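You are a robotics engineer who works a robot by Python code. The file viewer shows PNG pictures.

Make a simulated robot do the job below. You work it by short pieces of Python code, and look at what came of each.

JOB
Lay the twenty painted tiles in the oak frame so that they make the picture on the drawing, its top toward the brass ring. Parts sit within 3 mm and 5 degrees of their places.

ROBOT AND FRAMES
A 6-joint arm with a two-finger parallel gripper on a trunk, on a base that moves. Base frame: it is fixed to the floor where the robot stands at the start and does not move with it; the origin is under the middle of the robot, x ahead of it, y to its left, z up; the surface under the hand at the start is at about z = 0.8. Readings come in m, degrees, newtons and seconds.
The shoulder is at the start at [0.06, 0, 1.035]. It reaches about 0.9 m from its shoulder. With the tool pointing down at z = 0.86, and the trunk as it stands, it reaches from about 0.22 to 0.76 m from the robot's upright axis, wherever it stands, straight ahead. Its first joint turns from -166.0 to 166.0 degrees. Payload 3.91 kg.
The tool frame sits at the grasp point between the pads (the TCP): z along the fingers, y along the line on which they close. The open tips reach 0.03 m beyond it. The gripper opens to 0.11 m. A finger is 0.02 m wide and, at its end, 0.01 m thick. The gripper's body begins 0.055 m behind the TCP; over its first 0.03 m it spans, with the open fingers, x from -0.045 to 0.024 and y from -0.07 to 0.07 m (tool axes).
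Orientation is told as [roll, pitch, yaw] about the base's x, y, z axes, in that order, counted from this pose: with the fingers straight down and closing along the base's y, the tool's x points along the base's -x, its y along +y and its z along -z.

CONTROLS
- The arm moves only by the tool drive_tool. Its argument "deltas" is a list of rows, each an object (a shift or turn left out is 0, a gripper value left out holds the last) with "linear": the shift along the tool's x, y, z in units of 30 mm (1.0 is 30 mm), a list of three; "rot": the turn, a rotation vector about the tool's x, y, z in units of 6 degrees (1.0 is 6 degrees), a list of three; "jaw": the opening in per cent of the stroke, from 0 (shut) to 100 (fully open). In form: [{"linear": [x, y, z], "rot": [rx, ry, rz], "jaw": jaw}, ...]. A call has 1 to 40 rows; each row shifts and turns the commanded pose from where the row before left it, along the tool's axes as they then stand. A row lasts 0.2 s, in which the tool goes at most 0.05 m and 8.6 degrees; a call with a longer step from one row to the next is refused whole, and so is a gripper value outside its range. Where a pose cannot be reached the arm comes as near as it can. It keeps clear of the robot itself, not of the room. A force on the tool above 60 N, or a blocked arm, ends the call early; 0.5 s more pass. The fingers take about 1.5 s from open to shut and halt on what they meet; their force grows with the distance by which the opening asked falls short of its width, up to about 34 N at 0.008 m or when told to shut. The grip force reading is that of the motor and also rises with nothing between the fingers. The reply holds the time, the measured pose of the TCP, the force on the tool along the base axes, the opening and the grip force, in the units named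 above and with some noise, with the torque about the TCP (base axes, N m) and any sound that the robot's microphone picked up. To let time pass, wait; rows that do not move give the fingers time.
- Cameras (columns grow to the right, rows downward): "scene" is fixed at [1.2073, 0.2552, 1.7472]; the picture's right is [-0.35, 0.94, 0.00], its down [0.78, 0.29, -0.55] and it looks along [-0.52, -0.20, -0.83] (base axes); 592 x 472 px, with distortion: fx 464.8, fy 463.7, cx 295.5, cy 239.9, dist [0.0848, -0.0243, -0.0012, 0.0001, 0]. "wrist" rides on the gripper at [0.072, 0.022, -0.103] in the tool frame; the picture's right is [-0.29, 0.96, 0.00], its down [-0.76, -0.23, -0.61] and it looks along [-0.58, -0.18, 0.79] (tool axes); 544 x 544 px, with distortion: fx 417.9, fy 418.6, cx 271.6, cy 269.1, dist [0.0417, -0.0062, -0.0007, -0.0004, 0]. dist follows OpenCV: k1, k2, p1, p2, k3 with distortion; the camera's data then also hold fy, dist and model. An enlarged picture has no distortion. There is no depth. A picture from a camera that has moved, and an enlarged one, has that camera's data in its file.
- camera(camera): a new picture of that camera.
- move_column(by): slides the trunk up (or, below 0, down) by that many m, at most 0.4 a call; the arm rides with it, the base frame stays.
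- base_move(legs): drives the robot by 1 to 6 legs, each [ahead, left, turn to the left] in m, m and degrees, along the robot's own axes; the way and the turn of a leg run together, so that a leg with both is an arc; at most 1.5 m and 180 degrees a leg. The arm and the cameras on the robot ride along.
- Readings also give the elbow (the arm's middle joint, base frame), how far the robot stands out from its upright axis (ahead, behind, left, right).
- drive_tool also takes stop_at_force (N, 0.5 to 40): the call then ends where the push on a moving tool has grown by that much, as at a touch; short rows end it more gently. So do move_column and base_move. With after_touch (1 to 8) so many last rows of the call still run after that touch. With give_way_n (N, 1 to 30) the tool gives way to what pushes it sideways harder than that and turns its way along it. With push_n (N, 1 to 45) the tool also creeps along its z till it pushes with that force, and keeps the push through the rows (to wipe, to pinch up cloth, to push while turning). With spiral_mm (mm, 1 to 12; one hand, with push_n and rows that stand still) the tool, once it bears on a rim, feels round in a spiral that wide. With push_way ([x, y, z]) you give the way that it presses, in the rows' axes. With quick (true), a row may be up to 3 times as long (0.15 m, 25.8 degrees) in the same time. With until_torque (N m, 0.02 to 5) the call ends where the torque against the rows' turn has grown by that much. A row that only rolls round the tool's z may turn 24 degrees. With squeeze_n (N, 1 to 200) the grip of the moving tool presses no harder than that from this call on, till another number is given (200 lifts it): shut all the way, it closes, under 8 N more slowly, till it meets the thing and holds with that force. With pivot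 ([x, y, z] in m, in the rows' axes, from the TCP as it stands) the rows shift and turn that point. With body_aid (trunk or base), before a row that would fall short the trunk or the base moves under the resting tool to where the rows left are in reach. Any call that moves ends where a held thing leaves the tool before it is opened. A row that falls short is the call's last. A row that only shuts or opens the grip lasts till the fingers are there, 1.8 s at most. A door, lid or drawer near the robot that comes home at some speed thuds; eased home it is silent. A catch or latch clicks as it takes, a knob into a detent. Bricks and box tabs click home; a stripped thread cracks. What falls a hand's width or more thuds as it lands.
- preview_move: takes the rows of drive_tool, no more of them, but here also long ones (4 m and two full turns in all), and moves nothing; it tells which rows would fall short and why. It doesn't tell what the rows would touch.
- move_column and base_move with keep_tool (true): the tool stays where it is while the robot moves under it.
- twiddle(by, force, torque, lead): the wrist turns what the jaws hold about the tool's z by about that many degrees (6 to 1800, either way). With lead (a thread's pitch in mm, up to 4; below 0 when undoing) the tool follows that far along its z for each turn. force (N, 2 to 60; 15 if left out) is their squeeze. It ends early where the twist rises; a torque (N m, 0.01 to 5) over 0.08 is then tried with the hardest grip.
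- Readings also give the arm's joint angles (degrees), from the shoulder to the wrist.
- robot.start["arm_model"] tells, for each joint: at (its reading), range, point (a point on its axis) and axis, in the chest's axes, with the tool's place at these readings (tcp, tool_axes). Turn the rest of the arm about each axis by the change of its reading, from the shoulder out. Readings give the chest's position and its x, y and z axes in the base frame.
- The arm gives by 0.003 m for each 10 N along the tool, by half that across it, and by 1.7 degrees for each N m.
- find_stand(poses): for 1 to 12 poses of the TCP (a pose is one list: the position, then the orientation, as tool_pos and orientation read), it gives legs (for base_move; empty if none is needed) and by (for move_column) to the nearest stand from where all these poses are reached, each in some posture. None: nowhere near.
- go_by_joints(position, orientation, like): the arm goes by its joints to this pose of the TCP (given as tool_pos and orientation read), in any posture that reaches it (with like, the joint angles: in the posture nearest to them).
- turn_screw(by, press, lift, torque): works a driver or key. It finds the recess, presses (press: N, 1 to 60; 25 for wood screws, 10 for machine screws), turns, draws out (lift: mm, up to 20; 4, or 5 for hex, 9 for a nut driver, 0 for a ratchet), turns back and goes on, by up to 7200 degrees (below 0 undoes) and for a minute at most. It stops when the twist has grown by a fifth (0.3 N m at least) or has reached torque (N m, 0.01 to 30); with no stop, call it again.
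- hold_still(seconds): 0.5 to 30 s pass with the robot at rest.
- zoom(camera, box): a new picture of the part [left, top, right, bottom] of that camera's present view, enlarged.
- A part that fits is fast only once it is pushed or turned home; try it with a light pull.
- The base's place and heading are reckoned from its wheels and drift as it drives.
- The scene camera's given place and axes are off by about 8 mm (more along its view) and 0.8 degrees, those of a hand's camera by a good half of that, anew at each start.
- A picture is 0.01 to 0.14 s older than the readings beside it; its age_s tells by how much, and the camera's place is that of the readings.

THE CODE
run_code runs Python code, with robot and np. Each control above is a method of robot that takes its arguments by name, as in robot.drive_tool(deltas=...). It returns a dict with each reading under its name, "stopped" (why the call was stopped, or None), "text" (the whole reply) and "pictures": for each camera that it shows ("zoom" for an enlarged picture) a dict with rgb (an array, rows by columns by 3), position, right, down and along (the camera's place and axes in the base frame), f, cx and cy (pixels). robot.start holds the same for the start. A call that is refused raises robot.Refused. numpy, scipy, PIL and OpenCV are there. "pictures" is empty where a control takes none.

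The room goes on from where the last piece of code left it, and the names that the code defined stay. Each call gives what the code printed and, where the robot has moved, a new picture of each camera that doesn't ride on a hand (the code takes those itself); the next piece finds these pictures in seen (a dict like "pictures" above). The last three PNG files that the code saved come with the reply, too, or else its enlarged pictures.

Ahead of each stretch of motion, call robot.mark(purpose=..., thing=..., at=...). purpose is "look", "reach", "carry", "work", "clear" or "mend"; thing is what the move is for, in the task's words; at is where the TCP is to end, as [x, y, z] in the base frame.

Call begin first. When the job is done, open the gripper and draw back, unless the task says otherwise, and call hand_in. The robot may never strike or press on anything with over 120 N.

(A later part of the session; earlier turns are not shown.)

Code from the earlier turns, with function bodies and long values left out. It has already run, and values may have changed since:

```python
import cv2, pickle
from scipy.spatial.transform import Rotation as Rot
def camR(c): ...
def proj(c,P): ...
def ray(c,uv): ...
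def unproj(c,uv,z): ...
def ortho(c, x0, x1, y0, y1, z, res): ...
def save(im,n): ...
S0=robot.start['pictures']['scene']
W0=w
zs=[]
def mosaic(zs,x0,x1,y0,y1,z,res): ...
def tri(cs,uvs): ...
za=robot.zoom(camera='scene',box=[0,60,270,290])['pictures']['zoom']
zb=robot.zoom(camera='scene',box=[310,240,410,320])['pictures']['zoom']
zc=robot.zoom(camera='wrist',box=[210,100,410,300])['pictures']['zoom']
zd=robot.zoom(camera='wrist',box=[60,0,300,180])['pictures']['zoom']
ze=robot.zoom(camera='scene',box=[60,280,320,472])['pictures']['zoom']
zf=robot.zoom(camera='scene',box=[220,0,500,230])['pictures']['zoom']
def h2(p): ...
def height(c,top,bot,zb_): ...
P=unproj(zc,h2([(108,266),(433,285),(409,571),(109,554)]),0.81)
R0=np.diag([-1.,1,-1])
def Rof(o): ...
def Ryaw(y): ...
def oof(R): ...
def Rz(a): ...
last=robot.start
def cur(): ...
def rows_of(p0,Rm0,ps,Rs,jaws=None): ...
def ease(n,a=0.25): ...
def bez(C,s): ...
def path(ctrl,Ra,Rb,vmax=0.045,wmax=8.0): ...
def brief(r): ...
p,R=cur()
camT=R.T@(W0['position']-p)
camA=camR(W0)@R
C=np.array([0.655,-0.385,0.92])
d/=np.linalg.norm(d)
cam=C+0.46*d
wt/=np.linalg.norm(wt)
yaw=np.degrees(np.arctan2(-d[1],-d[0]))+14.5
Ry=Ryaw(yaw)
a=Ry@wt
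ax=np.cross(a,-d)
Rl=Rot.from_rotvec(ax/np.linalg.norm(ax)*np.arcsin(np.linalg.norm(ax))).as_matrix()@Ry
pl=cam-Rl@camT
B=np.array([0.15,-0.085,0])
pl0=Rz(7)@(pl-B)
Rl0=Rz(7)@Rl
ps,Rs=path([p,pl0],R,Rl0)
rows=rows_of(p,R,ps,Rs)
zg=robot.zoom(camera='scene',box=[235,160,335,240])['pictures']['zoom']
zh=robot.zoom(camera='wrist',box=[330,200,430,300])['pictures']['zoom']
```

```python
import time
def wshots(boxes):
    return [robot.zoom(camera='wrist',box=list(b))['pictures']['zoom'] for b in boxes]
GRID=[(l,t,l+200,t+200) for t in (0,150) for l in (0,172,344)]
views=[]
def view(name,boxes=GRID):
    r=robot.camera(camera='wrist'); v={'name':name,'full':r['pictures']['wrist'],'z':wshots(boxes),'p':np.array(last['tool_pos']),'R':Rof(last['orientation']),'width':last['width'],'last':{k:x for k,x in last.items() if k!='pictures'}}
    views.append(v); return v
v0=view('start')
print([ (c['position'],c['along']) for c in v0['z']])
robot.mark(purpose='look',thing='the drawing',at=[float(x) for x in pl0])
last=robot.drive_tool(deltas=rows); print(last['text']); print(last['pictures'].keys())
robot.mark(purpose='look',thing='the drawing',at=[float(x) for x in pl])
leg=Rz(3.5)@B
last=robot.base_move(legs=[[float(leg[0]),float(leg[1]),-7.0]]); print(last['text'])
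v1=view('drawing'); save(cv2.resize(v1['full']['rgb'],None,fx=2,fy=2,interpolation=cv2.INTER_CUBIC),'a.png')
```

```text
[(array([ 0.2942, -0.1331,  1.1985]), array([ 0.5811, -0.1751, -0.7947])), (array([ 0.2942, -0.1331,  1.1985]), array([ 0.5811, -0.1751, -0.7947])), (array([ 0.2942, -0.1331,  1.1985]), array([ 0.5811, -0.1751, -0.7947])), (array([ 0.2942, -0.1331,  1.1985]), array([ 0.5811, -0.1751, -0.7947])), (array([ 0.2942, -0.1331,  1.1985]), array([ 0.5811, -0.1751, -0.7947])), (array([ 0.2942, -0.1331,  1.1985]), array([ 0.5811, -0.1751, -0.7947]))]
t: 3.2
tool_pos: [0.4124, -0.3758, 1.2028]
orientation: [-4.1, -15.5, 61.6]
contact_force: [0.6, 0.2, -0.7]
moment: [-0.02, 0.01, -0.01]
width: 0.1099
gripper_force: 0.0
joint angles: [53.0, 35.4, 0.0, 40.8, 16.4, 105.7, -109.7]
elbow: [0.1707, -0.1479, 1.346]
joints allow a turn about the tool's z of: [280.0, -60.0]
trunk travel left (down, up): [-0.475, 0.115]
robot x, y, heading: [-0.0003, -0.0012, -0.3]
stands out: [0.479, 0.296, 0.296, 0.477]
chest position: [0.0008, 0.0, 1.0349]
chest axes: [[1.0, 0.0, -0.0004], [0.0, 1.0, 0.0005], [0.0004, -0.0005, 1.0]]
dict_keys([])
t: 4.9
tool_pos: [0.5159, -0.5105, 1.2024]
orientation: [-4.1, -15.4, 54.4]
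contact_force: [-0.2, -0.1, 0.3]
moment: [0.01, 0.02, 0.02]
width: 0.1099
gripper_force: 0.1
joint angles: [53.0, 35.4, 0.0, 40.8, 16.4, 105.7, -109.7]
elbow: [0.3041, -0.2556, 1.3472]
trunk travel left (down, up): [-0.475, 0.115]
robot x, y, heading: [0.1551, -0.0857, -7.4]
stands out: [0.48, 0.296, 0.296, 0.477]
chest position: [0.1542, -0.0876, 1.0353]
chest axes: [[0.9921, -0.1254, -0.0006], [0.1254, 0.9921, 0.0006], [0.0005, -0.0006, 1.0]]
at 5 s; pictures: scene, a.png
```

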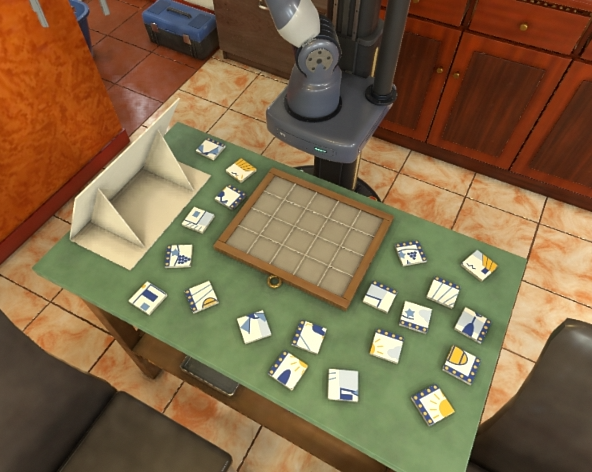

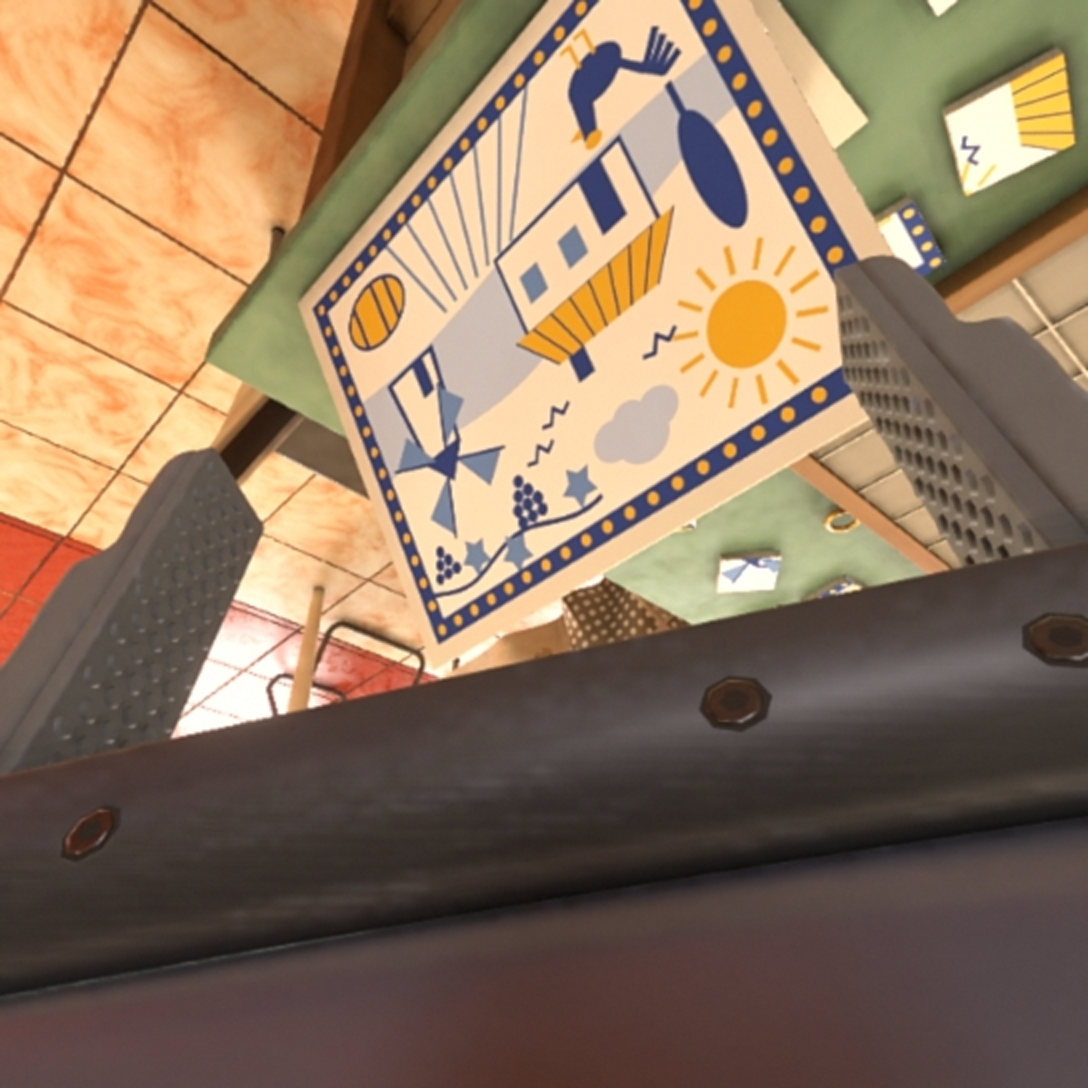

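```python
F=v1['full']
def nrm(c,p):
    d=ray(c,h2(p))[0]; return d/np.linalg.norm(d)
def ln(a,b): return np.cross(nrm(F,a),nrm(F,b))
Ll=ln((313,303),(440,645));Lt=ln((440,645),(848,395));Lb=ln((313,303),(580,0));Lr=ln((706,0),(858,262))
Rc=camR(F)
def cor(a,b):
    d=Rc@np.cross(a,b); return d[:2]/d[2]
cs=np.float32([cor(Ll,Lt),cor(Lt,Lr),cor(Lr,Lb),cor(Lb,Ll)])
N=200
H=cv2.getPerspectiveTransform(np.float32([[0,0],[5*N,0],[5*N,4*N],[0,4*N]]),cs)
U,V=np.meshgrid(np.arange(5*N)+0.5,np.arange(4*N)+0.5)
q=np.stack([U,V,np.ones_like(U)],-1)@H.T; q=q/q[...,2:]; Pw=q@Rc+F['position']
acc=np.zeros((4*N,5*N,3));ws=np.zeros((4*N,5*N,1))
for c in v1['z']:
    uv=proj(c,Pw).astype(np.float32); im=cv2.remap(c['rgb'],uv[...,0],uv[...,1],cv2.INTER_CUBIC); h,w_=c['rgb'].shape[:2]
    m=np.clip(np.minimum(np.minimum(uv[...,0],w_-1-uv[...,0]),np.minimum(uv[...,1],h-1-uv[...,1])),0,30)[...,None]; acc+=im*m; ws+=m
DR=acc/np.maximum(ws,1e-6); D2=DR.copy()
D2[::N]=(255,0,0); D2[:,::N]=(255,0,0); save(D2,'a.png')
# tile poses from the scene mosaic
TP=[(227,198),(443,167),(584,152),(564,255),(711,228),(884,259),(1020,205),(1007,355),(1016,493),(961,611),(976,727),(1115,780),(366,305),(179,323),(314,410),(419,436),(169,442),(259,512),(372,606),(180,634)]
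ZT=0.808
tiles={}
for i,(u,v) in enumerate(TP,1):
    x,y=1.05-v*0.0008,0.6-u*0.0008
    im=mosaic(zs,x-0.05,x+0.05,y-0.05,y+0.05,ZT,0.00025)
    r_,g_,b_=im[...,0],im[...,1],im[...,2]
    green=(g_>r_+6)&(g_>b_+8)
    wood=(r_>g_+22)&(r_<175)&(b_<70)
    m=(~green&~wood&(im.max(-1)>70)).astype(np.uint8); m=cv2.morphologyEx(m,cv2.MORPH_CLOSE,np.ones((9,9),np.uint8)); m=cv2.morphologyEx(m,cv2.MORPH_OPEN,np.ones((9,9),np.uint8))
    cn,_=cv2.findContours(m,cv2.RETR_EXTERNAL,cv2.CHAIN_APPROX_NONE); cn=max(cn,key=cv2.contourArea)
    (cu,cv_),(a,b),an=cv2.minAreaRect(cn)
    tiles[i]=dict(xy=np.array([x+0.05-cv_*0.00025,y+0.05-cu*0.00025]),yaw=((-an+45)%90)-45)
    print(i,tiles[i]['xy'].round(4),round(tiles[i]['yaw'],1),round(a/4,1),round(b/4,1))
```

```text
1 [0.8898 0.4188] -42.7 59.4 61.7
2 [0.9166 0.2466] 15.9 61.4 59.6
3 [0.9275 0.1329] -13.5 60.1 61.1
4 [0.846  0.1489] 0.0 59.2 61.5
5 [0.8667 0.0307] 41.0 62.4 59.4
6 [ 0.842  -0.1077] -43.3 63.2 59.0
7 [ 0.8856 -0.2166] -12.5 63.6 60.3
8 [ 0.7651 -0.2064] 23.3 63.8 60.6
9 [ 0.6546 -0.2126] -3.9 62.8 63.0
10 [ 0.5593 -0.1693] -14.0 61.8 62.8
11 [ 0.4663 -0.1815] -21.5 65.0 63.4
12 [ 0.4236 -0.2925] -8.3 64.4 64.2
13 [0.8062 0.3078] 0.6 61.8 59.0
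14 [0.7908 0.4583] -10.4 59.5 62.1
15 [0.7212 0.3494] 0.8 62.6 59.2
16 [0.7003 0.2652] -8.0 59.1 62.6
17 [0.6957 0.4661] -13.2 59.1 62.8
18 [0.6391 0.3939] -6.9 59.1 63.1
19 [0.5635 0.3027] 32.2 62.8 61.6
20 [0.541  0.4568] -28.7 59.7 64.4
at 5 s; pictures: a.png
```

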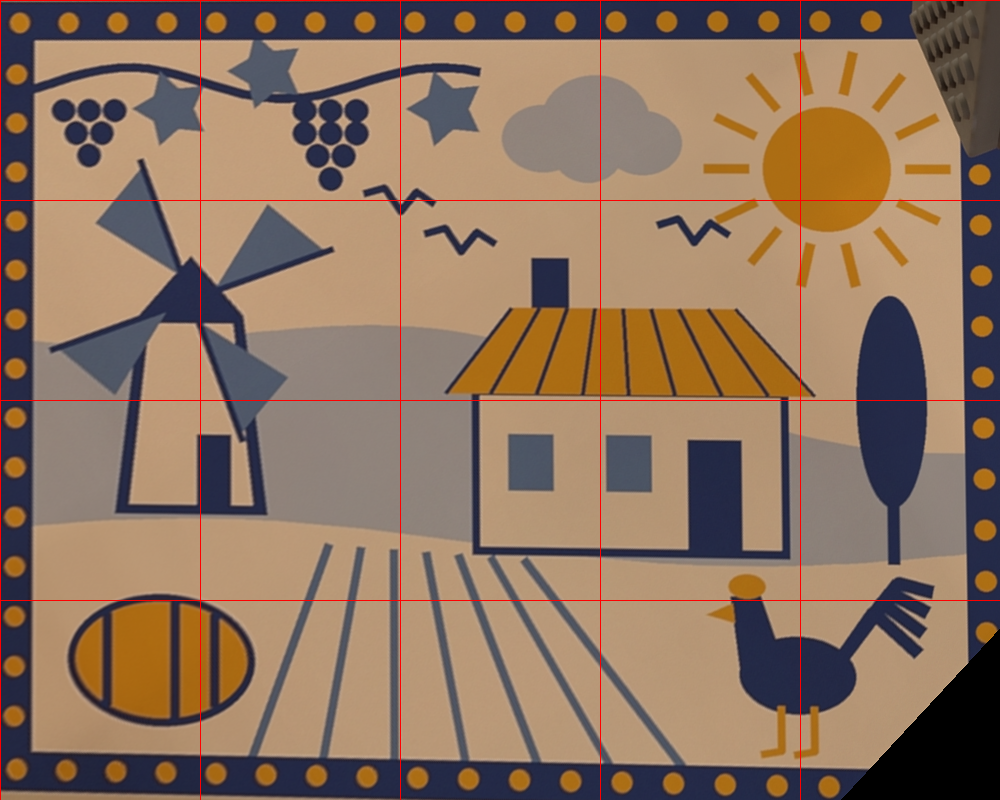

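```python
from scipy.optimize import linear_sum_assignment
def sample(cams,Pw):
    acc=np.zeros(Pw.shape[:-1]+(3,));ws=np.zeros(Pw.shape[:-1]+(1,))
    for c in cams:
        h,w_=c['rgb'].shape[:2]
        t=proj(c,Pw[::max(1,Pw.shape[0]//6),::max(1,Pw.shape[1]//6)])
        if t[...,0].max()<-100 or t[...,1].max()<-100 or t[...,0].min()>w_+100 or t[...,1].min()>h+100: continue
        uv=proj(c,Pw).astype(np.float32); im=cv2.remap(c['rgb'],uv[...,0],uv[...,1],cv2.INTER_CUBIC)
        m=np.clip(np.minimum(np.minimum(uv[...,0],w_-1-uv[...,0]),np.minimum(uv[...,1],h-1-uv[...,1])),0,30)[...,None]; acc+=im*m; ws+=m
    return acc/np.maximum(ws,1e-6)
def patch_pts(xy,yaw,z,half,n):
    a=(np.arange(n)+0.5)/n*2*half-half
    up=Rz(yaw)[:,0]; rt=-Rz(yaw)[:,1]
    return np.r_[xy,z]-a[:,None,None]*up+a[None,:,None]*rt
def feat(im):
    im=cv2.GaussianBlur(cv2.resize(im.astype(np.float32),(40,40),interpolation=cv2.INTER_AREA),(0,0),1.3)[2:-2,2:-2]
    f=im-im.mean((0,1)); return (f/np.linalg.norm(f)).ravel()
cf={(r,c):feat(DR[r*N:(r+1)*N,c*N:(c+1)*N]) for r in range(4) for c in range(5)}; cells=list(cf)
Sx=np.zeros((20,20));Kx=np.zeros((20,20),int);pt={}
for i in tiles:
    for k in range(4):
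        pt[i,k]=sample(zs,patch_pts(tiles[i]['xy']-[0.0015,0],tiles[i]['yaw']+90*k,ZT,0.029,200)); f=feat(pt[i,k])
        for j,c in enumerate(cells):
            s=f@cf[c]
            if s>Sx[i-1,j]: Sx[i-1,j]=s;Kx[i-1,j]=k
a,b=linear_sum_assignment(-Sx); A=np.zeros((800,1000,3))
for i,j in zip(a,b):
    t=tiles[i+1]; t['cell']=cells[j]; t['up']=((t['yaw']+90*Kx[i,j]+180)%360)-180
    r,c=cells[j]; A[r*N:(r+1)*N,c*N:(c+1)*N]=pt[i+1,Kx[i,j]]
    print(i+1,cells[j],round(t['up'],1),round(Sx[i,j],2),round(np.sort(Sx[i])[-2],2))
save(A,'a.png')
```

```text
1 (0, 4) -42.7 0.83 0.68
2 (3, 4) -164.1 0.46 0.4
3 (2, 4) -13.5 0.85 0.63
4 (3, 1) 90.0 0.69 0.54
5 (2, 1) -139.0 0.34 0.42
6 (3, 3) 136.7 0.7 0.68
7 (2, 3) -102.5 0.73 0.28
8 (0, 1) 23.3 0.27 0.5
9 (2, 2) -93.9 0.22 0.22
10 (1, 0) -14.0 0.5 0.55
11 (1, 3) -21.5 0.78 0.5
12 (1, 1) -8.3 0.29 0.48
13 (0, 2) -179.4 0.74 0.74
14 (3, 0) -100.4 0.72 0.54
15 (2, 0) -89.2 0.71 0.73
16 (0, 3) 172.0 0.66 0.66
17 (1, 4) 166.8 0.84 0.61
18 (3, 2) -6.9 0.79 0.74
19 (0, 0) 122.2 0.49 0.49
20 (1, 2) -118.7 0.56 0.56
at 5 s; pictures: a.png
```

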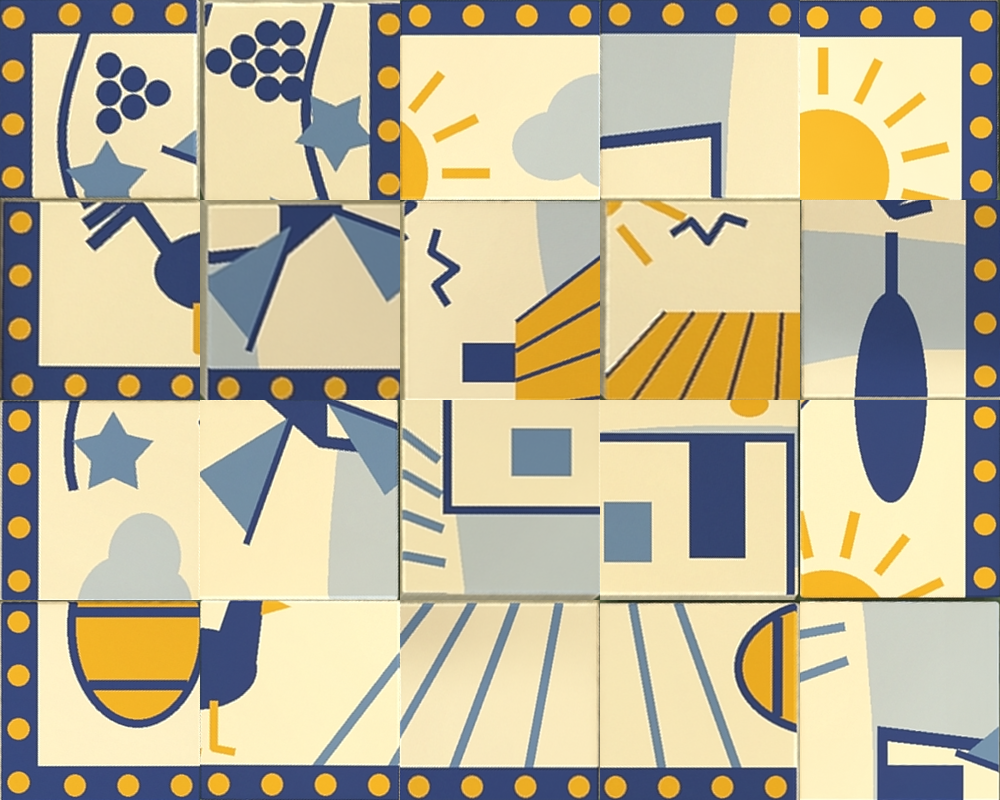

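```python
# handedness check: image of (right, down) must keep the camera's own handedness
e1=cs[1]-cs[0]; e2=cs[3]-cs[0]; print('handedness of first labelling (negative = mirrored):',e1[0]*e2[1]-e1[1]*e2[0])
DR=DR[:,::-1].copy()
cf={(r,c):feat(DR[r*N:(r+1)*N,c*N:(c+1)*N]) for r in range(4) for c in range(5)}; cells=list(cf)
Sx=np.zeros((20,20));Kx=np.zeros((20,20),int)
for i in tiles:
    for k in range(4):
        f=feat(pt[i,k])
        for j,c in enumerate(cells):
            s=f@cf[c]
            if s>Sx[i-1,j]: Sx[i-1,j]=s;Kx[i-1,j]=k
a,b=linear_sum_assignment(-Sx); A=np.zeros((800,1000,3))
for i,j in zip(a,b):
    t=tiles[i+1]; t['cell']=cells[j]; t['up']=((t['yaw']+90*Kx[i,j]+180)%360)-180
    r,c=cells[j]; A[r*N:(r+1)*N,c*N:(c+1)*N]=pt[i+1,Kx[i,j]]
    print(i+1,cells[j],round(t['up'],1),round(Sx[i,j],2),round(np.sort(Sx[i])[-2],2))
save(A,'a.png'); save(DR*1.3,'b.png')
```

```text
handedness of first labelling (negative = mirrored): -0.27992558
1 (0, 0) -132.7 0.86 0.7
2 (2, 3) 105.9 0.9 0.47
3 (1, 0) 166.5 0.99 0.66
4 (3, 1) 90.0 0.97 0.58
5 (1, 3) -49.0 0.96 0.47
6 (3, 3) 136.7 0.72 0.65
7 (2, 1) 77.5 0.93 0.41
8 (0, 3) -66.7 0.85 0.55
9 (2, 2) 176.1 0.51 0.23
10 (3, 0) -14.0 0.6 0.6
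11 (1, 1) -21.5 0.98 0.42
12 (1, 4) -98.3 0.94 0.5
13 (0, 1) -179.4 0.93 0.81
14 (3, 4) 169.6 0.85 0.54
15 (0, 2) 0.8 0.91 0.73
16 (2, 4) -98.0 0.89 0.68
17 (2, 0) -13.2 0.98 0.53
18 (3, 2) -6.9 0.86 0.74
19 (0, 4) -147.8 0.88 0.47
20 (1, 2) -28.7 0.84 0.57
at 5 s; pictures: a.png, b.png
```

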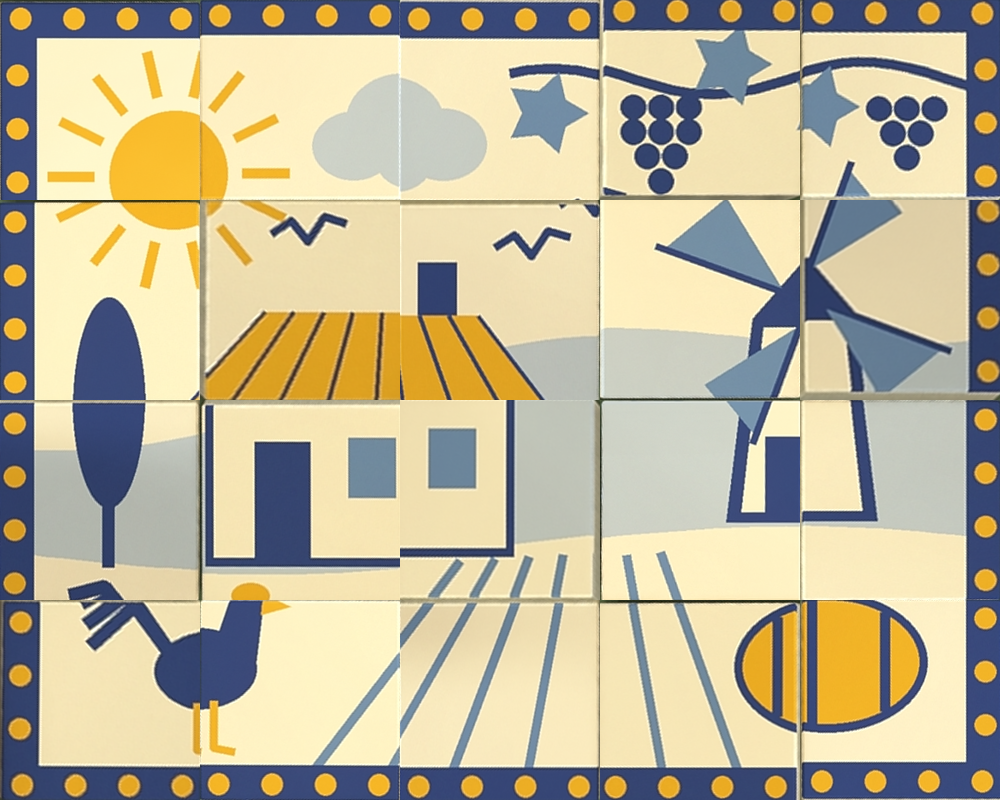

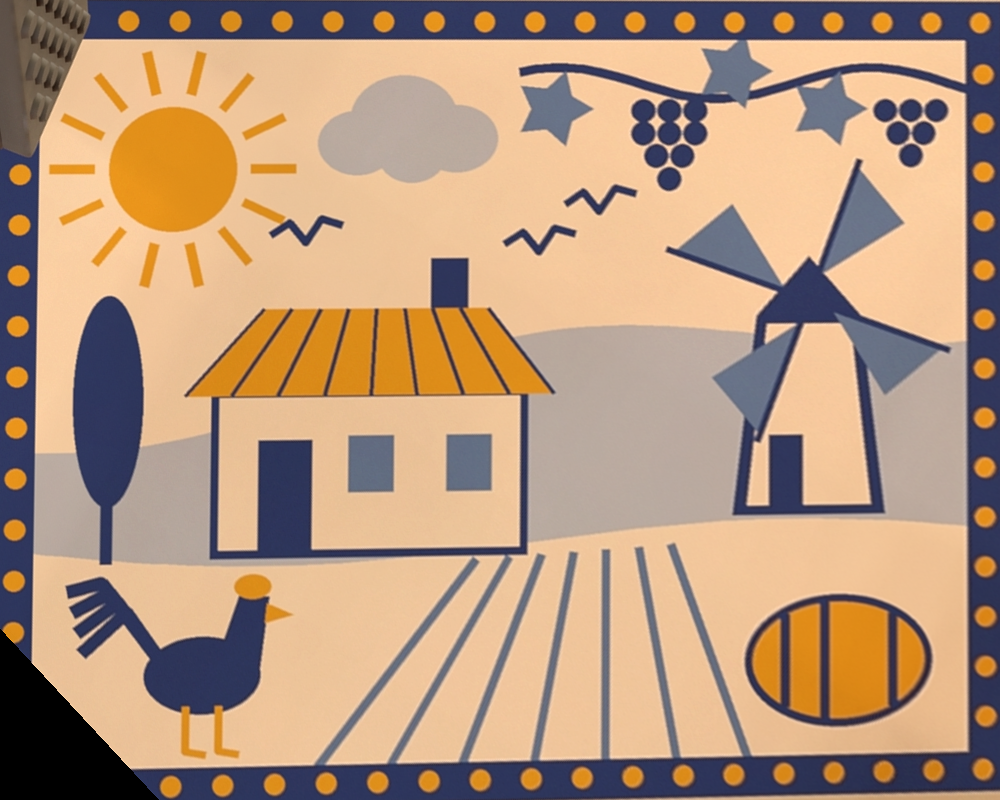

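```python
from scipy.optimize import least_squares
from scipy.ndimage import map_coordinates, gaussian_filter1d
def szoom(P,wd=98):
    u,v=proj(S0,P); ht=wd*0.8
    l=int(np.clip(u-wd/2,0,592-wd)); t=int(np.clip(v-ht/2,0,472-ht))
    return robot.zoom(camera='scene',box=[l,t,l+wd,int(t+ht)])['pictures']['zoom']
def pix(c,uv):
    im=c['rgb']; return np.stack([map_coordinates(im[...,k].astype(np.float32),[uv[...,1],uv[...,0]],order=1,mode='nearest') for k in range(3)],-1)
def inside(c,uv,m=6):
    h,w_=c['rgb'].shape[:2]; return (uv[...,0]>m)&(uv[...,1]>m)&(uv[...,0]<w_-1-m)&(uv[...,1]<h-1-m)
def sq(xy,yaw,z,s):
    a=s/2; return np.r_[xy,z]+np.array([[a,a,0],[a,-a,0],[-a,-a,0],[-a,a,0]])@Rz(yaw).T
def sil_edges(c,xy,yaw,zt,s,th):
    T=sq(xy,yaw,zt,s); out=[]
    for k in range(4):
        A_,B_=T[k],T[(k+1)%4]; n=(A_+B_)/2-np.r_[xy,zt]
        vis=n@(c['position']-(A_+B_)/2)>0
        d=np.array([0,0,th if vis else 0]); out.append((A_-d,B_-d,vis))
    return out
def meas_sil(c,xy,yaw,zt,s,th,rng):
    obs=[]; cen=proj(c,np.r_[xy,zt])
    for k,(A_,B_,vis) in enumerate(sil_edges(c,xy,yaw,zt,s,th)):
        a,b=proj(c,A_),proj(c,B_); t=(b-a)/np.linalg.norm(b-a); n=np.array([t[1],-t[0]])
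        if n@(a-cen)<0:n=-n
        o=np.arange(-rng,rng+0.01,0.25)
        for f in np.linspace(0.12,0.88,12):
            q=a+(b-a)*f; pr=pix(c,q+o[:,None,None]*n+np.arange(-2,3)[None,:,None]*t).mean(1)
            gr=(pr[:,1]-np.maximum(pr[:,0],pr[:,2]))/(pr[:,1]+5); g0=np.median(gr[-8:])
            if g0<0.04: continue
            idx=np.where(gr<g0*0.45)[0]
            if len(idx)==0: continue
            j=idx[-1]; g=np.linalg.norm(gaussian_filter1d(pr,2,axis=0,order=1),axis=1)
            lo,hi=max(1,j-6),min(len(o)-1,j+5); j=lo+g[lo:hi].argmax()
            obs.append((k,q+o[j]*n))
    return obs
def res_sil(c,obs,xy,yaw,zt,s,th):
    E=sil_edges(c,xy,yaw,zt,s,th); pr=proj(c,np.array([[e[0],e[1]] for e in E]))
    t=pr[:,1]-pr[:,0]; t/=np.linalg.norm(t,axis=1)[:,None]; n=np.stack([t[:,1],-t[:,0]],1)
    k=np.array([o[0] for o in obs]); q=np.array([o[1] for o in obs]); return ((q-pr[k,0])*n[k]).sum(1)
for i,t in tiles.items():
    t['sz']=c=szoom(np.r_[t['xy'],ZT]); x=np.r_[t['xy'],t['up'],0.058]
    for rng in (12,6):
        ob=meas_sil(c,x[:2],x[2],ZT,x[3],0.008,rng)
        f=least_squares(lambda x:res_sil(c,ob,x[:2],x[2],ZT,x[3],0.008),x,loss='soft_l1',f_scale=0.3,x_scale=[1e-3,1e-3,1,1e-3]); x=f.x
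    t['ob']=ob; t['x0']=x
    print(i,x.round(4),len(ob),np.sqrt(np.mean(f.fun**2)).round(2))
c=tiles[19]['sz']; im=cv2.resize(c['rgb'],None,fx=2,fy=2,interpolation=cv2.INTER_CUBIC).copy()
for k,q in tiles[19]['ob']: cv2.circle(im,(int(q[0]*2+1),int(q[1]*2+1)),1,(255,0,0),-1)
save(im,'a.png')
for v in views:
    c=v['full']; print(v['R'].T@(c['position']-v['p']),(camR(c)@v['R']).round(4).ravel())
```

```text
1 [ 8.88600e-01  4.19300e-01 -1.32755e+02  5.84000e-02] 48 0.29
2 [9.157000e-01 2.465000e-01 1.058472e+02 5.820000e-02] 48 0.18
3 [9.265000e-01 1.325000e-01 1.666229e+02 5.840000e-02] 48 0.28
4 [8.44500e-01 1.48600e-01 8.96814e+01 5.83000e-02] 48 0.43
5 [ 8.65400e-01  3.00000e-02 -4.89509e+01  5.82000e-02] 48 0.23
6 [ 8.408000e-01 -1.092000e-01  1.366395e+02  5.840000e-02] 48 0.31
7 [ 8.84500e-01 -2.18300e-01  7.75364e+01  5.82000e-02] 48 0.06
8 [ 7.63400e-01 -2.08200e-01 -6.67385e+01  5.81000e-02] 48 0.24
9 [ 6.524000e-01 -2.145000e-01  1.760643e+02  5.800000e-02] 48 0.17
10 [  0.5573  -0.1698 -14.4929   0.058 ] 48 0.22
11 [  0.464   -0.1831 -21.8151   0.058 ] 48 0.12
12 [ 4.20600e-01 -2.94400e-01 -9.84552e+01  5.80000e-02] 48 0.23
13 [ 8.046000e-01  3.079000e-01 -1.793557e+02  5.810000e-02] 48 0.34
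14 [7.892000e-01 4.590000e-01 1.696535e+02 5.820000e-02] 48 0.5
15 [0.7192 0.3497 0.68   0.058 ] 48 0.29
16 [ 6.98400e-01  2.65300e-01 -9.79478e+01  5.81000e-02] 48 0.36
17 [  0.6937   0.4669 -13.2617   0.058 ] 48 0.33
18 [ 0.6369  0.3945 -6.8587  0.058 ] 48 0.25
19 [ 5.610000e-01  3.027000e-01 -1.477472e+02  5.790000e-02] 48 0.26
20 [  0.5386   0.4576 -28.8304   0.058 ] 48 0.25
[ 0.0731  0.0229 -0.1025] [-2.896e-01  9.571e-01 -9.000e-04 -7.605e-01 -2.307e-01 -6.069e-01
 -5.811e-01 -1.751e-01  7.947e-01]
[ 0.07222635  0.02345255 -0.10221909] [-0.2913  0.9566  0.001  -0.759  -0.2305 -0.609  -0.5823 -0.1782  0.7932]
at 5 s; pictures: a.png
```

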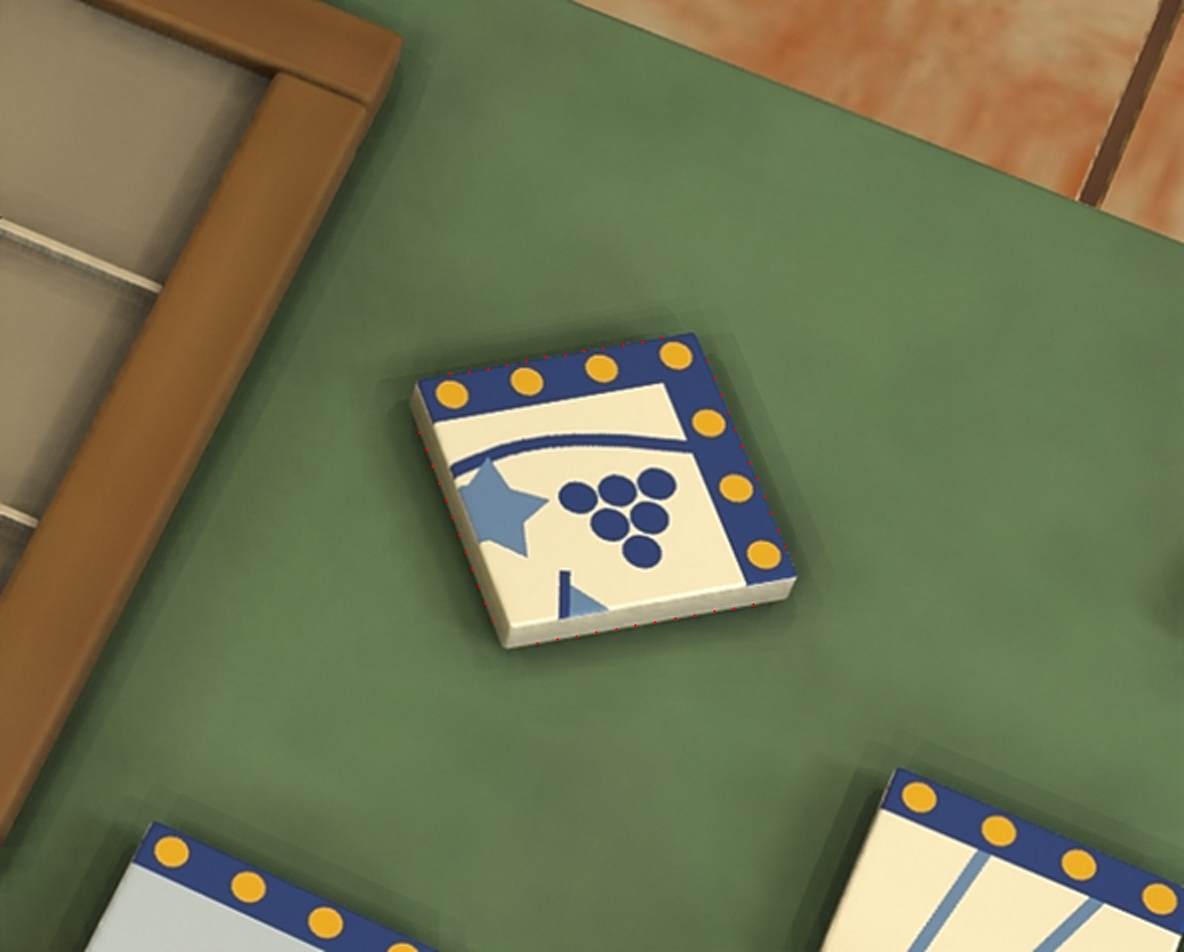

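```python
for i,t in tiles.items():
    t['tpl']=sample([t['sz']],patch_pts(t['x0'][:2],t['x0'][2],ZT,0.029,232)).astype(np.float32)
fz=[szoom(np.array([0.592,0.048,0.815])+Rz(-7)@np.array([a,b,0])) for a in (-0.065,0.065) for b in (-0.11,0,0.11)]
def cellxy(g,r,c): return g[:2]+(Rz(g[2])@np.array([(1.5-r)*g[3],(2-c)*g[3],0]))[:2]
# rib segments in grid units (a: up, b: left)
SEG=[((a,b),(a,b+1)) for a in (-1,0,1) for b in np.arange(-2.5,2.5)]+[((a,b),(a+1,b)) for b in (-1.5,-.5,.5,1.5) for a in (-2,-1,0,1)]
SEG=np.array(SEG,float)
def segP(g,k):
    s=SEG[k]*g[3]; return np.concatenate([s,np.zeros(s.shape[:-1]+(1,))],-1)@Rz(g[2]).T+np.array([g[0],g[1],g[4]])
def meas_rib(c,g,rng,okf=None,segs=None):
    obs=[]
    for k in (range(len(SEG)) if segs is None else segs):
        A_,B_=segP(g,k); t=(B_-A_)/np.linalg.norm(B_-A_); n=np.array([-t[1],t[0],0])
        o=np.arange(-rng-0.002,rng+0.002,0.00005)
        for f in np.linspace(0.15,0.85,5):
            q=A_+(B_-A_)*f; Pq=q+o[:,None,None]*n+np.linspace(-0.0015,0.0015,5)[None,:,None]*t
            uv=proj(c,Pq)
            if not inside(c,uv).all(): continue
            if okf is not None and not okf(Pq[[0,len(o)//2,-1],2]).all(): continue
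            pr=pix(c,uv).mean(1).sum(1); d=gaussian_filter1d(pr,2.5,order=1)
            best=(0,)
            for wd in range(30,64):
                s=np.minimum(d[:-wd],-d[wd:]); s2=s+0.15*(d[:-wd]-d[wd:]); j=s2.argmax()
                if s2[j]>best[0]: best=(s2[j],j,wd)
            if best[0]<0.004*pr.max(): continue
            _,j,wd=best
            obs.append((k,proj(c,q+n*(o[j]+o[j+wd])/2),wd*0.05))
    return obs
def res_rib(c,obs,g):
    k=np.array([o[0] for o in obs]); q=np.array([o[1] for o in obs]); pr=proj(c,segP(g,k))
    t=pr[:,1]-pr[:,0]; t/=np.linalg.norm(t,axis=1)[:,None]; return ((q-pr[:,0])*np.stack([t[:,1],-t[:,0]],1)).sum(1)
g=np.array([0.596,0.049,-7.2,0.062,0.815])
for rng in (0.006,0.0015):
    ro=[meas_rib(c,g,rng) for c in fz]
    f=least_squares(lambda x:np.concatenate([res_rib(c,o,np.r_[x,g[4]]) for c,o in zip(fz,ro) if o]),g[:4],loss='soft_l1',f_scale=0.3,x_scale=[1e-3,1e-3,1,1e-3]); g[:4]=f.x
    print(g,len(f.fun),np.median(np.abs(f.fun)),np.percentile([x[2] for o in ro for x in o],[10,50,90]))
gS=g.copy()
def coarse(cams,t,xy,yaw,z,rng=0.025):
    half=0.029+rng; n=int(round(2*half/0.0005)); im=sample(cams,patch_pts(xy,yaw,z,half,n)).astype(np.float32)
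    tp=cv2.resize(t['tpl'],(116,116),interpolation=cv2.INTER_AREA)[3:-3,3:-3]
    r=cv2.matchTemplate(im,tp,cv2.TM_CCOEFF_NORMED); _,s,_,(u,v)=cv2.minMaxLoc(r)
    du=(u+55-n/2)*0.0005; dv=(v+55-n/2)*0.0005
    return xy+(Rz(yaw)@np.array([-dv,-du,0]))[:2],s
for v in views:
    for i,t in tiles.items():
        uv=proj(v['full'],np.r_[t['x0'][:2],ZT])
        if 0<uv[0]<544 and 0<uv[1]<340:
            xy,s=coarse(v['z'],t,t['x0'][:2],t['x0'][2],ZT); print(v['name'],i,uv.round(),(xy-t['x0'][:2]).round(4),round(s,2))
```

```text
[ 0.59583604  0.04996155 -7.24556144  0.06200427  0.815     ] 402 0.2223973511141626 [2.15 2.2  2.35]
[ 0.59583821  0.0499616  -7.24816395  0.06200226  0.815     ] 417 0.22415337611688813 [2.15 2.2  2.4 ]
start 9 [292. 312.] [ 0.0034 -0.0093] 0.39
start 10 [308. 244.] [ 0.0024 -0.0125] 0.95
start 11 [273. 172.] [ 0.0019 -0.0153] 0.91
start 12 [151. 163.] [ 0.0056 -0.0165] 0.94
drawing 2 [424. 329.] [-0.0255 -0.0072] -0.24
drawing 3 [388. 316.] [-0.0259  0.0056] 0.28
drawing 4 [424. 303.] [0.015  0.0074] 0.31
drawing 5 [378. 289.] [ 0.0028 -0.0101] 0.96
drawing 6 [337. 257.] [0.0048 0.0065] 0.22
drawing 7 [275. 247.] [-0.0229  0.0076] 0.39
drawing 8 [326. 210.] [0.0059 0.0091] 0.26
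drawing 9 [377. 163.] [-0.0048  0.0104] 0.1
drawing 10 [456. 132.] [ 0.0082 -0.0181] 0.36
drawing 11 [522.  69.] [ 0.0086 -0.0202] 0.93
drawing 13 [483. 317.] [-0.0198  0.0263] 0.44
drawing 14 [525. 334.] [-0.0295 -0.0139] 0.17
drawing 15 [532. 307.] [-0.0007 -0.0265] 0.11
drawing 16 [521. 290.] [0.0062 0.0153] 0.47
at 5 s; pictures: 095_zoom.png, 096_zoom.png, 097_zoom.png
```

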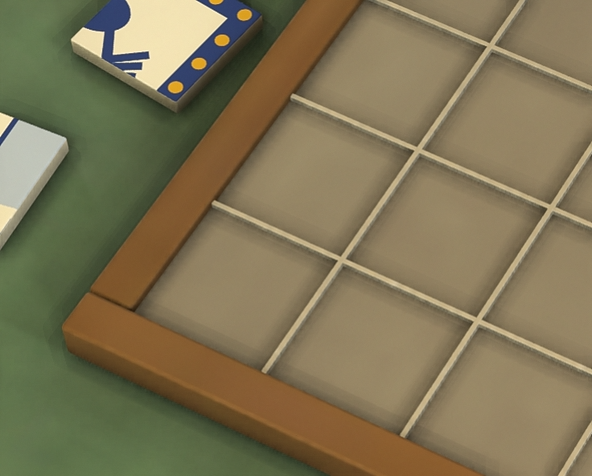

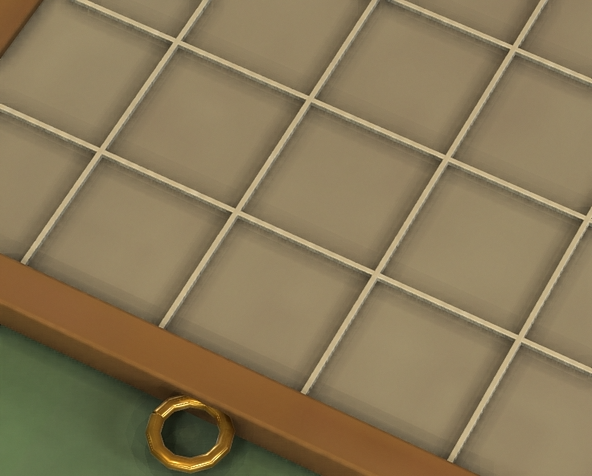

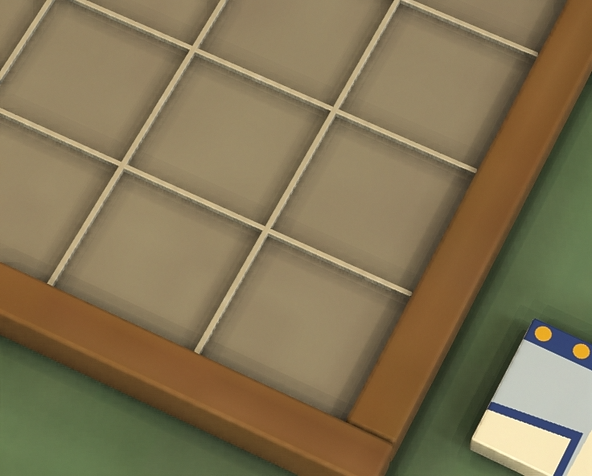

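```python
fa=robot.zoom(camera='wrist',box=[50,200,170,320])['pictures']['zoom']; fb=robot.zoom(camera='wrist',box=[395,105,515,225])['pictures']['zoom']
def ov(c,pts):
    im=c['rgb'].copy()
    for q in proj(c,np.array(pts)): cv2.circle(im,(int(round(q[0])),int(round(q[1]))),2,(255,0,0),-1)
    return im
mT=np.array([0.072,0.022,-0.103]); mA=camR(W0)@R0
def toolpose(c):
    R=camR(c).T@mA; return np.array(c['position'])-R@mT,R
p,R=toolpose(fa); print(p,oof(R))
pts=[p+R@np.array([x,y,z]) for x in(-.01,.01) for y in (-.055,.055,-.065,.065) for z in (0.03,0.026)]
save(np.hstack([ov(fa,pts),ov(fb,pts)]),'a.png')
zz=robot.zoom(camera='scene',box=[0,0,200,160])['pictures']['zoom']; save(zz['rgb'],'b.png')
print(robot.start['arm_model']['range'])
```

```text
[ 0.51513979 -0.50982451  1.20174399] [ -4.22065346 -15.51624216  54.29973573]
[[-164.0, 164.0], [-84.0, 118.0], [0.0, 0.0], [2.0, 152.0], [-164.0, 164.0], [-115.0, 115.0], [-172.0, 172.0]]
at 5 s; pictures: a.png, b.png
```

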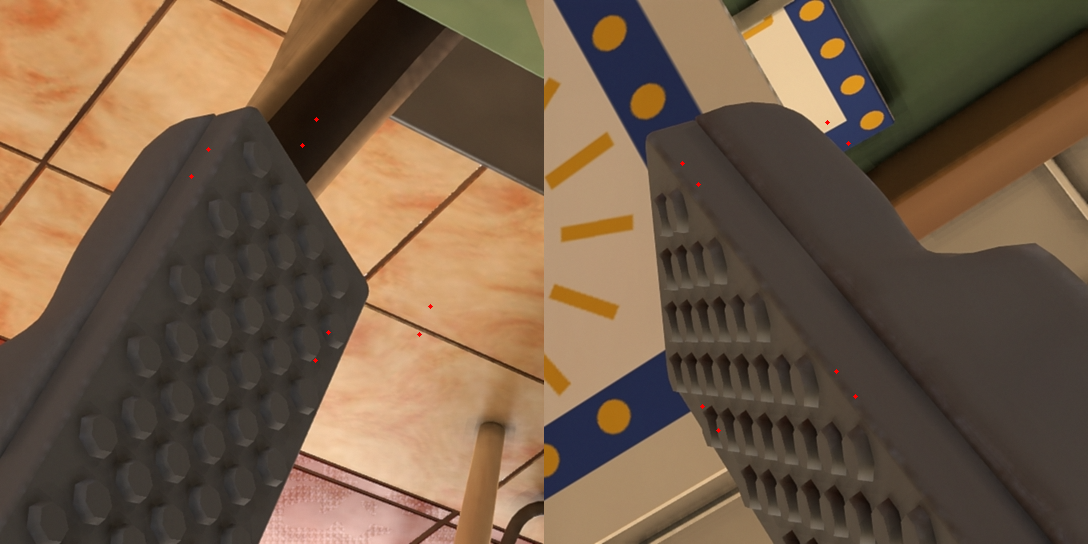

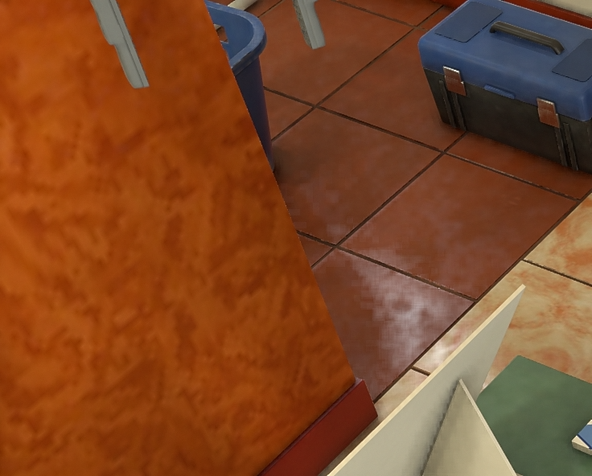

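```python
import random, math
off=np.array([0.003,-0.013])
for i,t in tiles.items(): t['xy']=t['x0'][:2]+off; t['up']=t['x0'][2]
g=gS.copy(); g[:2]+=off
def rect(c,yaw,hx,hy): return c+np.array([[hx,hy],[hx,-hy],[-hx,-hy],[-hx,hy]])@Rz(yaw)[:2,:2].T
def pdist(P,Q):
    a,_=cv2.intersectConvexConvex(P.astype(np.float32)*1000,Q.astype(np.float32)*1000)
    if a>0: return -0.001
    def ps(P,Q):
        A=Q;B=np.roll(Q,-1,0);d=B-A; t=np.clip(((P[:,None]-A)*d).sum(-1)/(d*d).sum(-1),0,1); return np.linalg.norm(P[:,None]-A-t[...,None]*d,axis=-1).min()
    return min(ps(P,Q),ps(Q,P))
framepoly=rect(g[:2],g[2],0.124+0.022,0.155+0.022)
standpoly=np.array([[0.8316,-0.2958],[0.5046,-0.2529],[0.48,-0.434],[0.807,-0.477]])+off
OPEN=0.070
blk={}
for i,t in tiles.items():
    for ax in (0,1):
        y=t['up']+90*ax; fs=[rect(t['xy']+s*(OPEN/2+0.006)*Rz(y)[:2,1],y,0.0105,0.006) for s in (1,-1)]
        d={j:min(pdist(f,rect(u['xy'],u['up'],.029,.029)) for f in fs) for j,u in tiles.items() if j!=i}
        d['F']=min(pdist(f,framepoly) for f in fs); d['S']=min(pdist(f,standpoly) for f in fs)
        blk[i,ax]={j for j,v in d.items() if v<0.005}
        near={j:round(v*1000,1) for j,v in d.items() if v<0.008}
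        if near: print(i,ax,near)
SA=np.array([0.155,-0.087]); SB=np.array([0.195,0.22])
def wrap(a): return (a+180)%360-180
def head(st,xy):
    sh=st+0.06*Rz(-7.3)[:2,0]; return math.degrees(math.atan2(xy[1]-sh[1],xy[0]-sh[0]))
onlyB={1,2,3,13,14,17,4,15}; onlyA={7}
opt={}
for i,t in tiles.items():
    cxy=cellxy(g,*t['cell'])
    for si,st in enumerate((SA,SB)):
        L=[]
        for k in range(4):
            hp,hc=head(st,t['xy']),head(st,cxy)
            yp=hp+wrap(t['up']+90*k-hp); yc=hc+wrap(g[2]+90*k-hc)
            if abs(yp-hp)>158 or abs(yc-hc)>158: continue
            if i in (7,8,9,12) and 45<yp%360<170: continue
            if i==12 and not -60<yp<40: continue
            L.append((k,yp,yc))
        opt[i,si]=L
cxyT={i:cellxy(g,*t['cell']) for i,t in tiles.items()}
dPP={(i,j):np.linalg.norm(cxyT[i]-tiles[j]['xy']) for i in tiles for j in tiles}
def mcost(d,a): a=abs(a); return max((d+0.06)/0.17,a/32)+a/100
def evalo(order,nA,ret=False):
    st=[(0,54.,None,[])]; placed=set(); rem=set(tiles); prev=None
    for n,i in enumerate(order):
        si=0 if n<nA else 1
        if (si==0 and i in onlyB) or (si==1 and i in onlyA): return 1e9
        r,c=tiles[i]['cell']; rem.discard(i); new=[]
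        d0=dPP[prev,i] if prev else np.linalg.norm(tiles[i]['xy']-[0.5,-0.3])+0.4
        for k,yp,yc in opt[i,si]:
            b=blk[i,k%2]
            if 'F' in b or 'S' in b or b&rem: continue
            nb=[(r,c-1),(r,c+1)] if k%2==0 else [(r-1,c),(r+1,c)]
            drop=any(x in placed for x in nb)
            cst=mcost(dPP[i,i],yc-yp)+(1.0 if drop else 0)
            s=min(st,key=lambda s:s[0]+mcost(d0,yp-s[1]))
            new.append((s[0]+mcost(d0,yp-s[1])+cst,yc,None,s[3]+[(i,si,k,round(yp),round(yc),drop)] if ret else s[3]))
        if not new: return 1e6+1000*(20-n)
        st=new; placed.add((r,c)); prev=i
    s=min(st,key=lambda s:s[0]); return (s[0],s[3]) if ret else s[0]
best=None; t0=time.time()
for seed in range(4):
    random.seed(seed); o=[11,10,9,8,7,6,12,5,19,20,18,17,16,15,14,13,1,2,3,4]; nA=8; e=evalo(o,nA)
    for it in range(14000):
        T=1.5*(1-it/14000)+0.03; o2=o[:]; n2=nA; u=random.random()
        a,b=random.randrange(20),random.randrange(20)
        if u<0.45: o2[a],o2[b]=o2[b],o2[a]
        elif u<0.9: o2.insert(b,o2.pop(a))
        else: n2=max(3,nA+random.choice((-1,1)))
        e2=evalo(o2,n2)
        if e2<e or random.random()<math.exp(max(-50,(e-e2)/T)): o,nA,e=o2,n2,e2
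        if best is None or e<best[0]: best=(e,o[:],nA)
    print(seed,e,time.time()-t0)
e,plan=evalo(best[1],best[2],True); print(e)
for s in plan: print(s,tiles[s[0]]['cell'])
```

```text
3 1 {4: np.float64(5.0)}
4 0 {3: np.float64(6.4)}
10 0 {'F': -1.0}
10 1 {11: np.float64(7.6)}
16 1 {15: np.float64(7.2), 'F': np.float64(2.4)}
17 0 {18: np.float64(5.2)}
18 1 {15: np.float64(7.5)}
0 138.02199019413268 3.965660333633423
1 138.37237379938745 7.428748607635498
2 138.84101090556734 10.906553983688354
3 137.49569955710794 15.07895016670227
136.73402963069785
(12, 0, 1, -8, 83, False) (1, 4)
(5, 0, 1, 41, 83, False) (1, 3)
(6, 0, 3, 47, -97, False) (3, 3)
(8, 0, 0, -67, -7, False) (0, 3)
(7, 0, 3, -12, -97, False) (2, 1)
(13, 1, 1, -89, 83, False) (0, 1)
(4, 1, 0, 90, -7, False) (3, 1)
(1, 1, 1, -43, 83, False) (0, 0)
(2, 1, 0, 106, -7, False) (2, 3)
(19, 1, 1, -58, 83, True) (0, 4)
(10, 1, 1, 76, 83, False) (3, 0)
(18, 1, 1, 83, 83, False) (3, 2)
(14, 1, 3, 80, -97, False) (3, 4)
(9, 1, 1, -94, 83, True) (2, 2)
(15, 1, 1, 91, 83, False) (0, 2)
(3, 1, 3, 77, -97, True) (1, 0)
(16, 1, 0, -98, -7, True) (2, 4)
(11, 1, 0, -22, -7, True) (1, 1)
(17, 1, 0, -13, -7, True) (2, 0)
(20, 1, 0, -29, -7, True) (1, 2)
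at 5 s; pictures: none, as the robot has not moved
```

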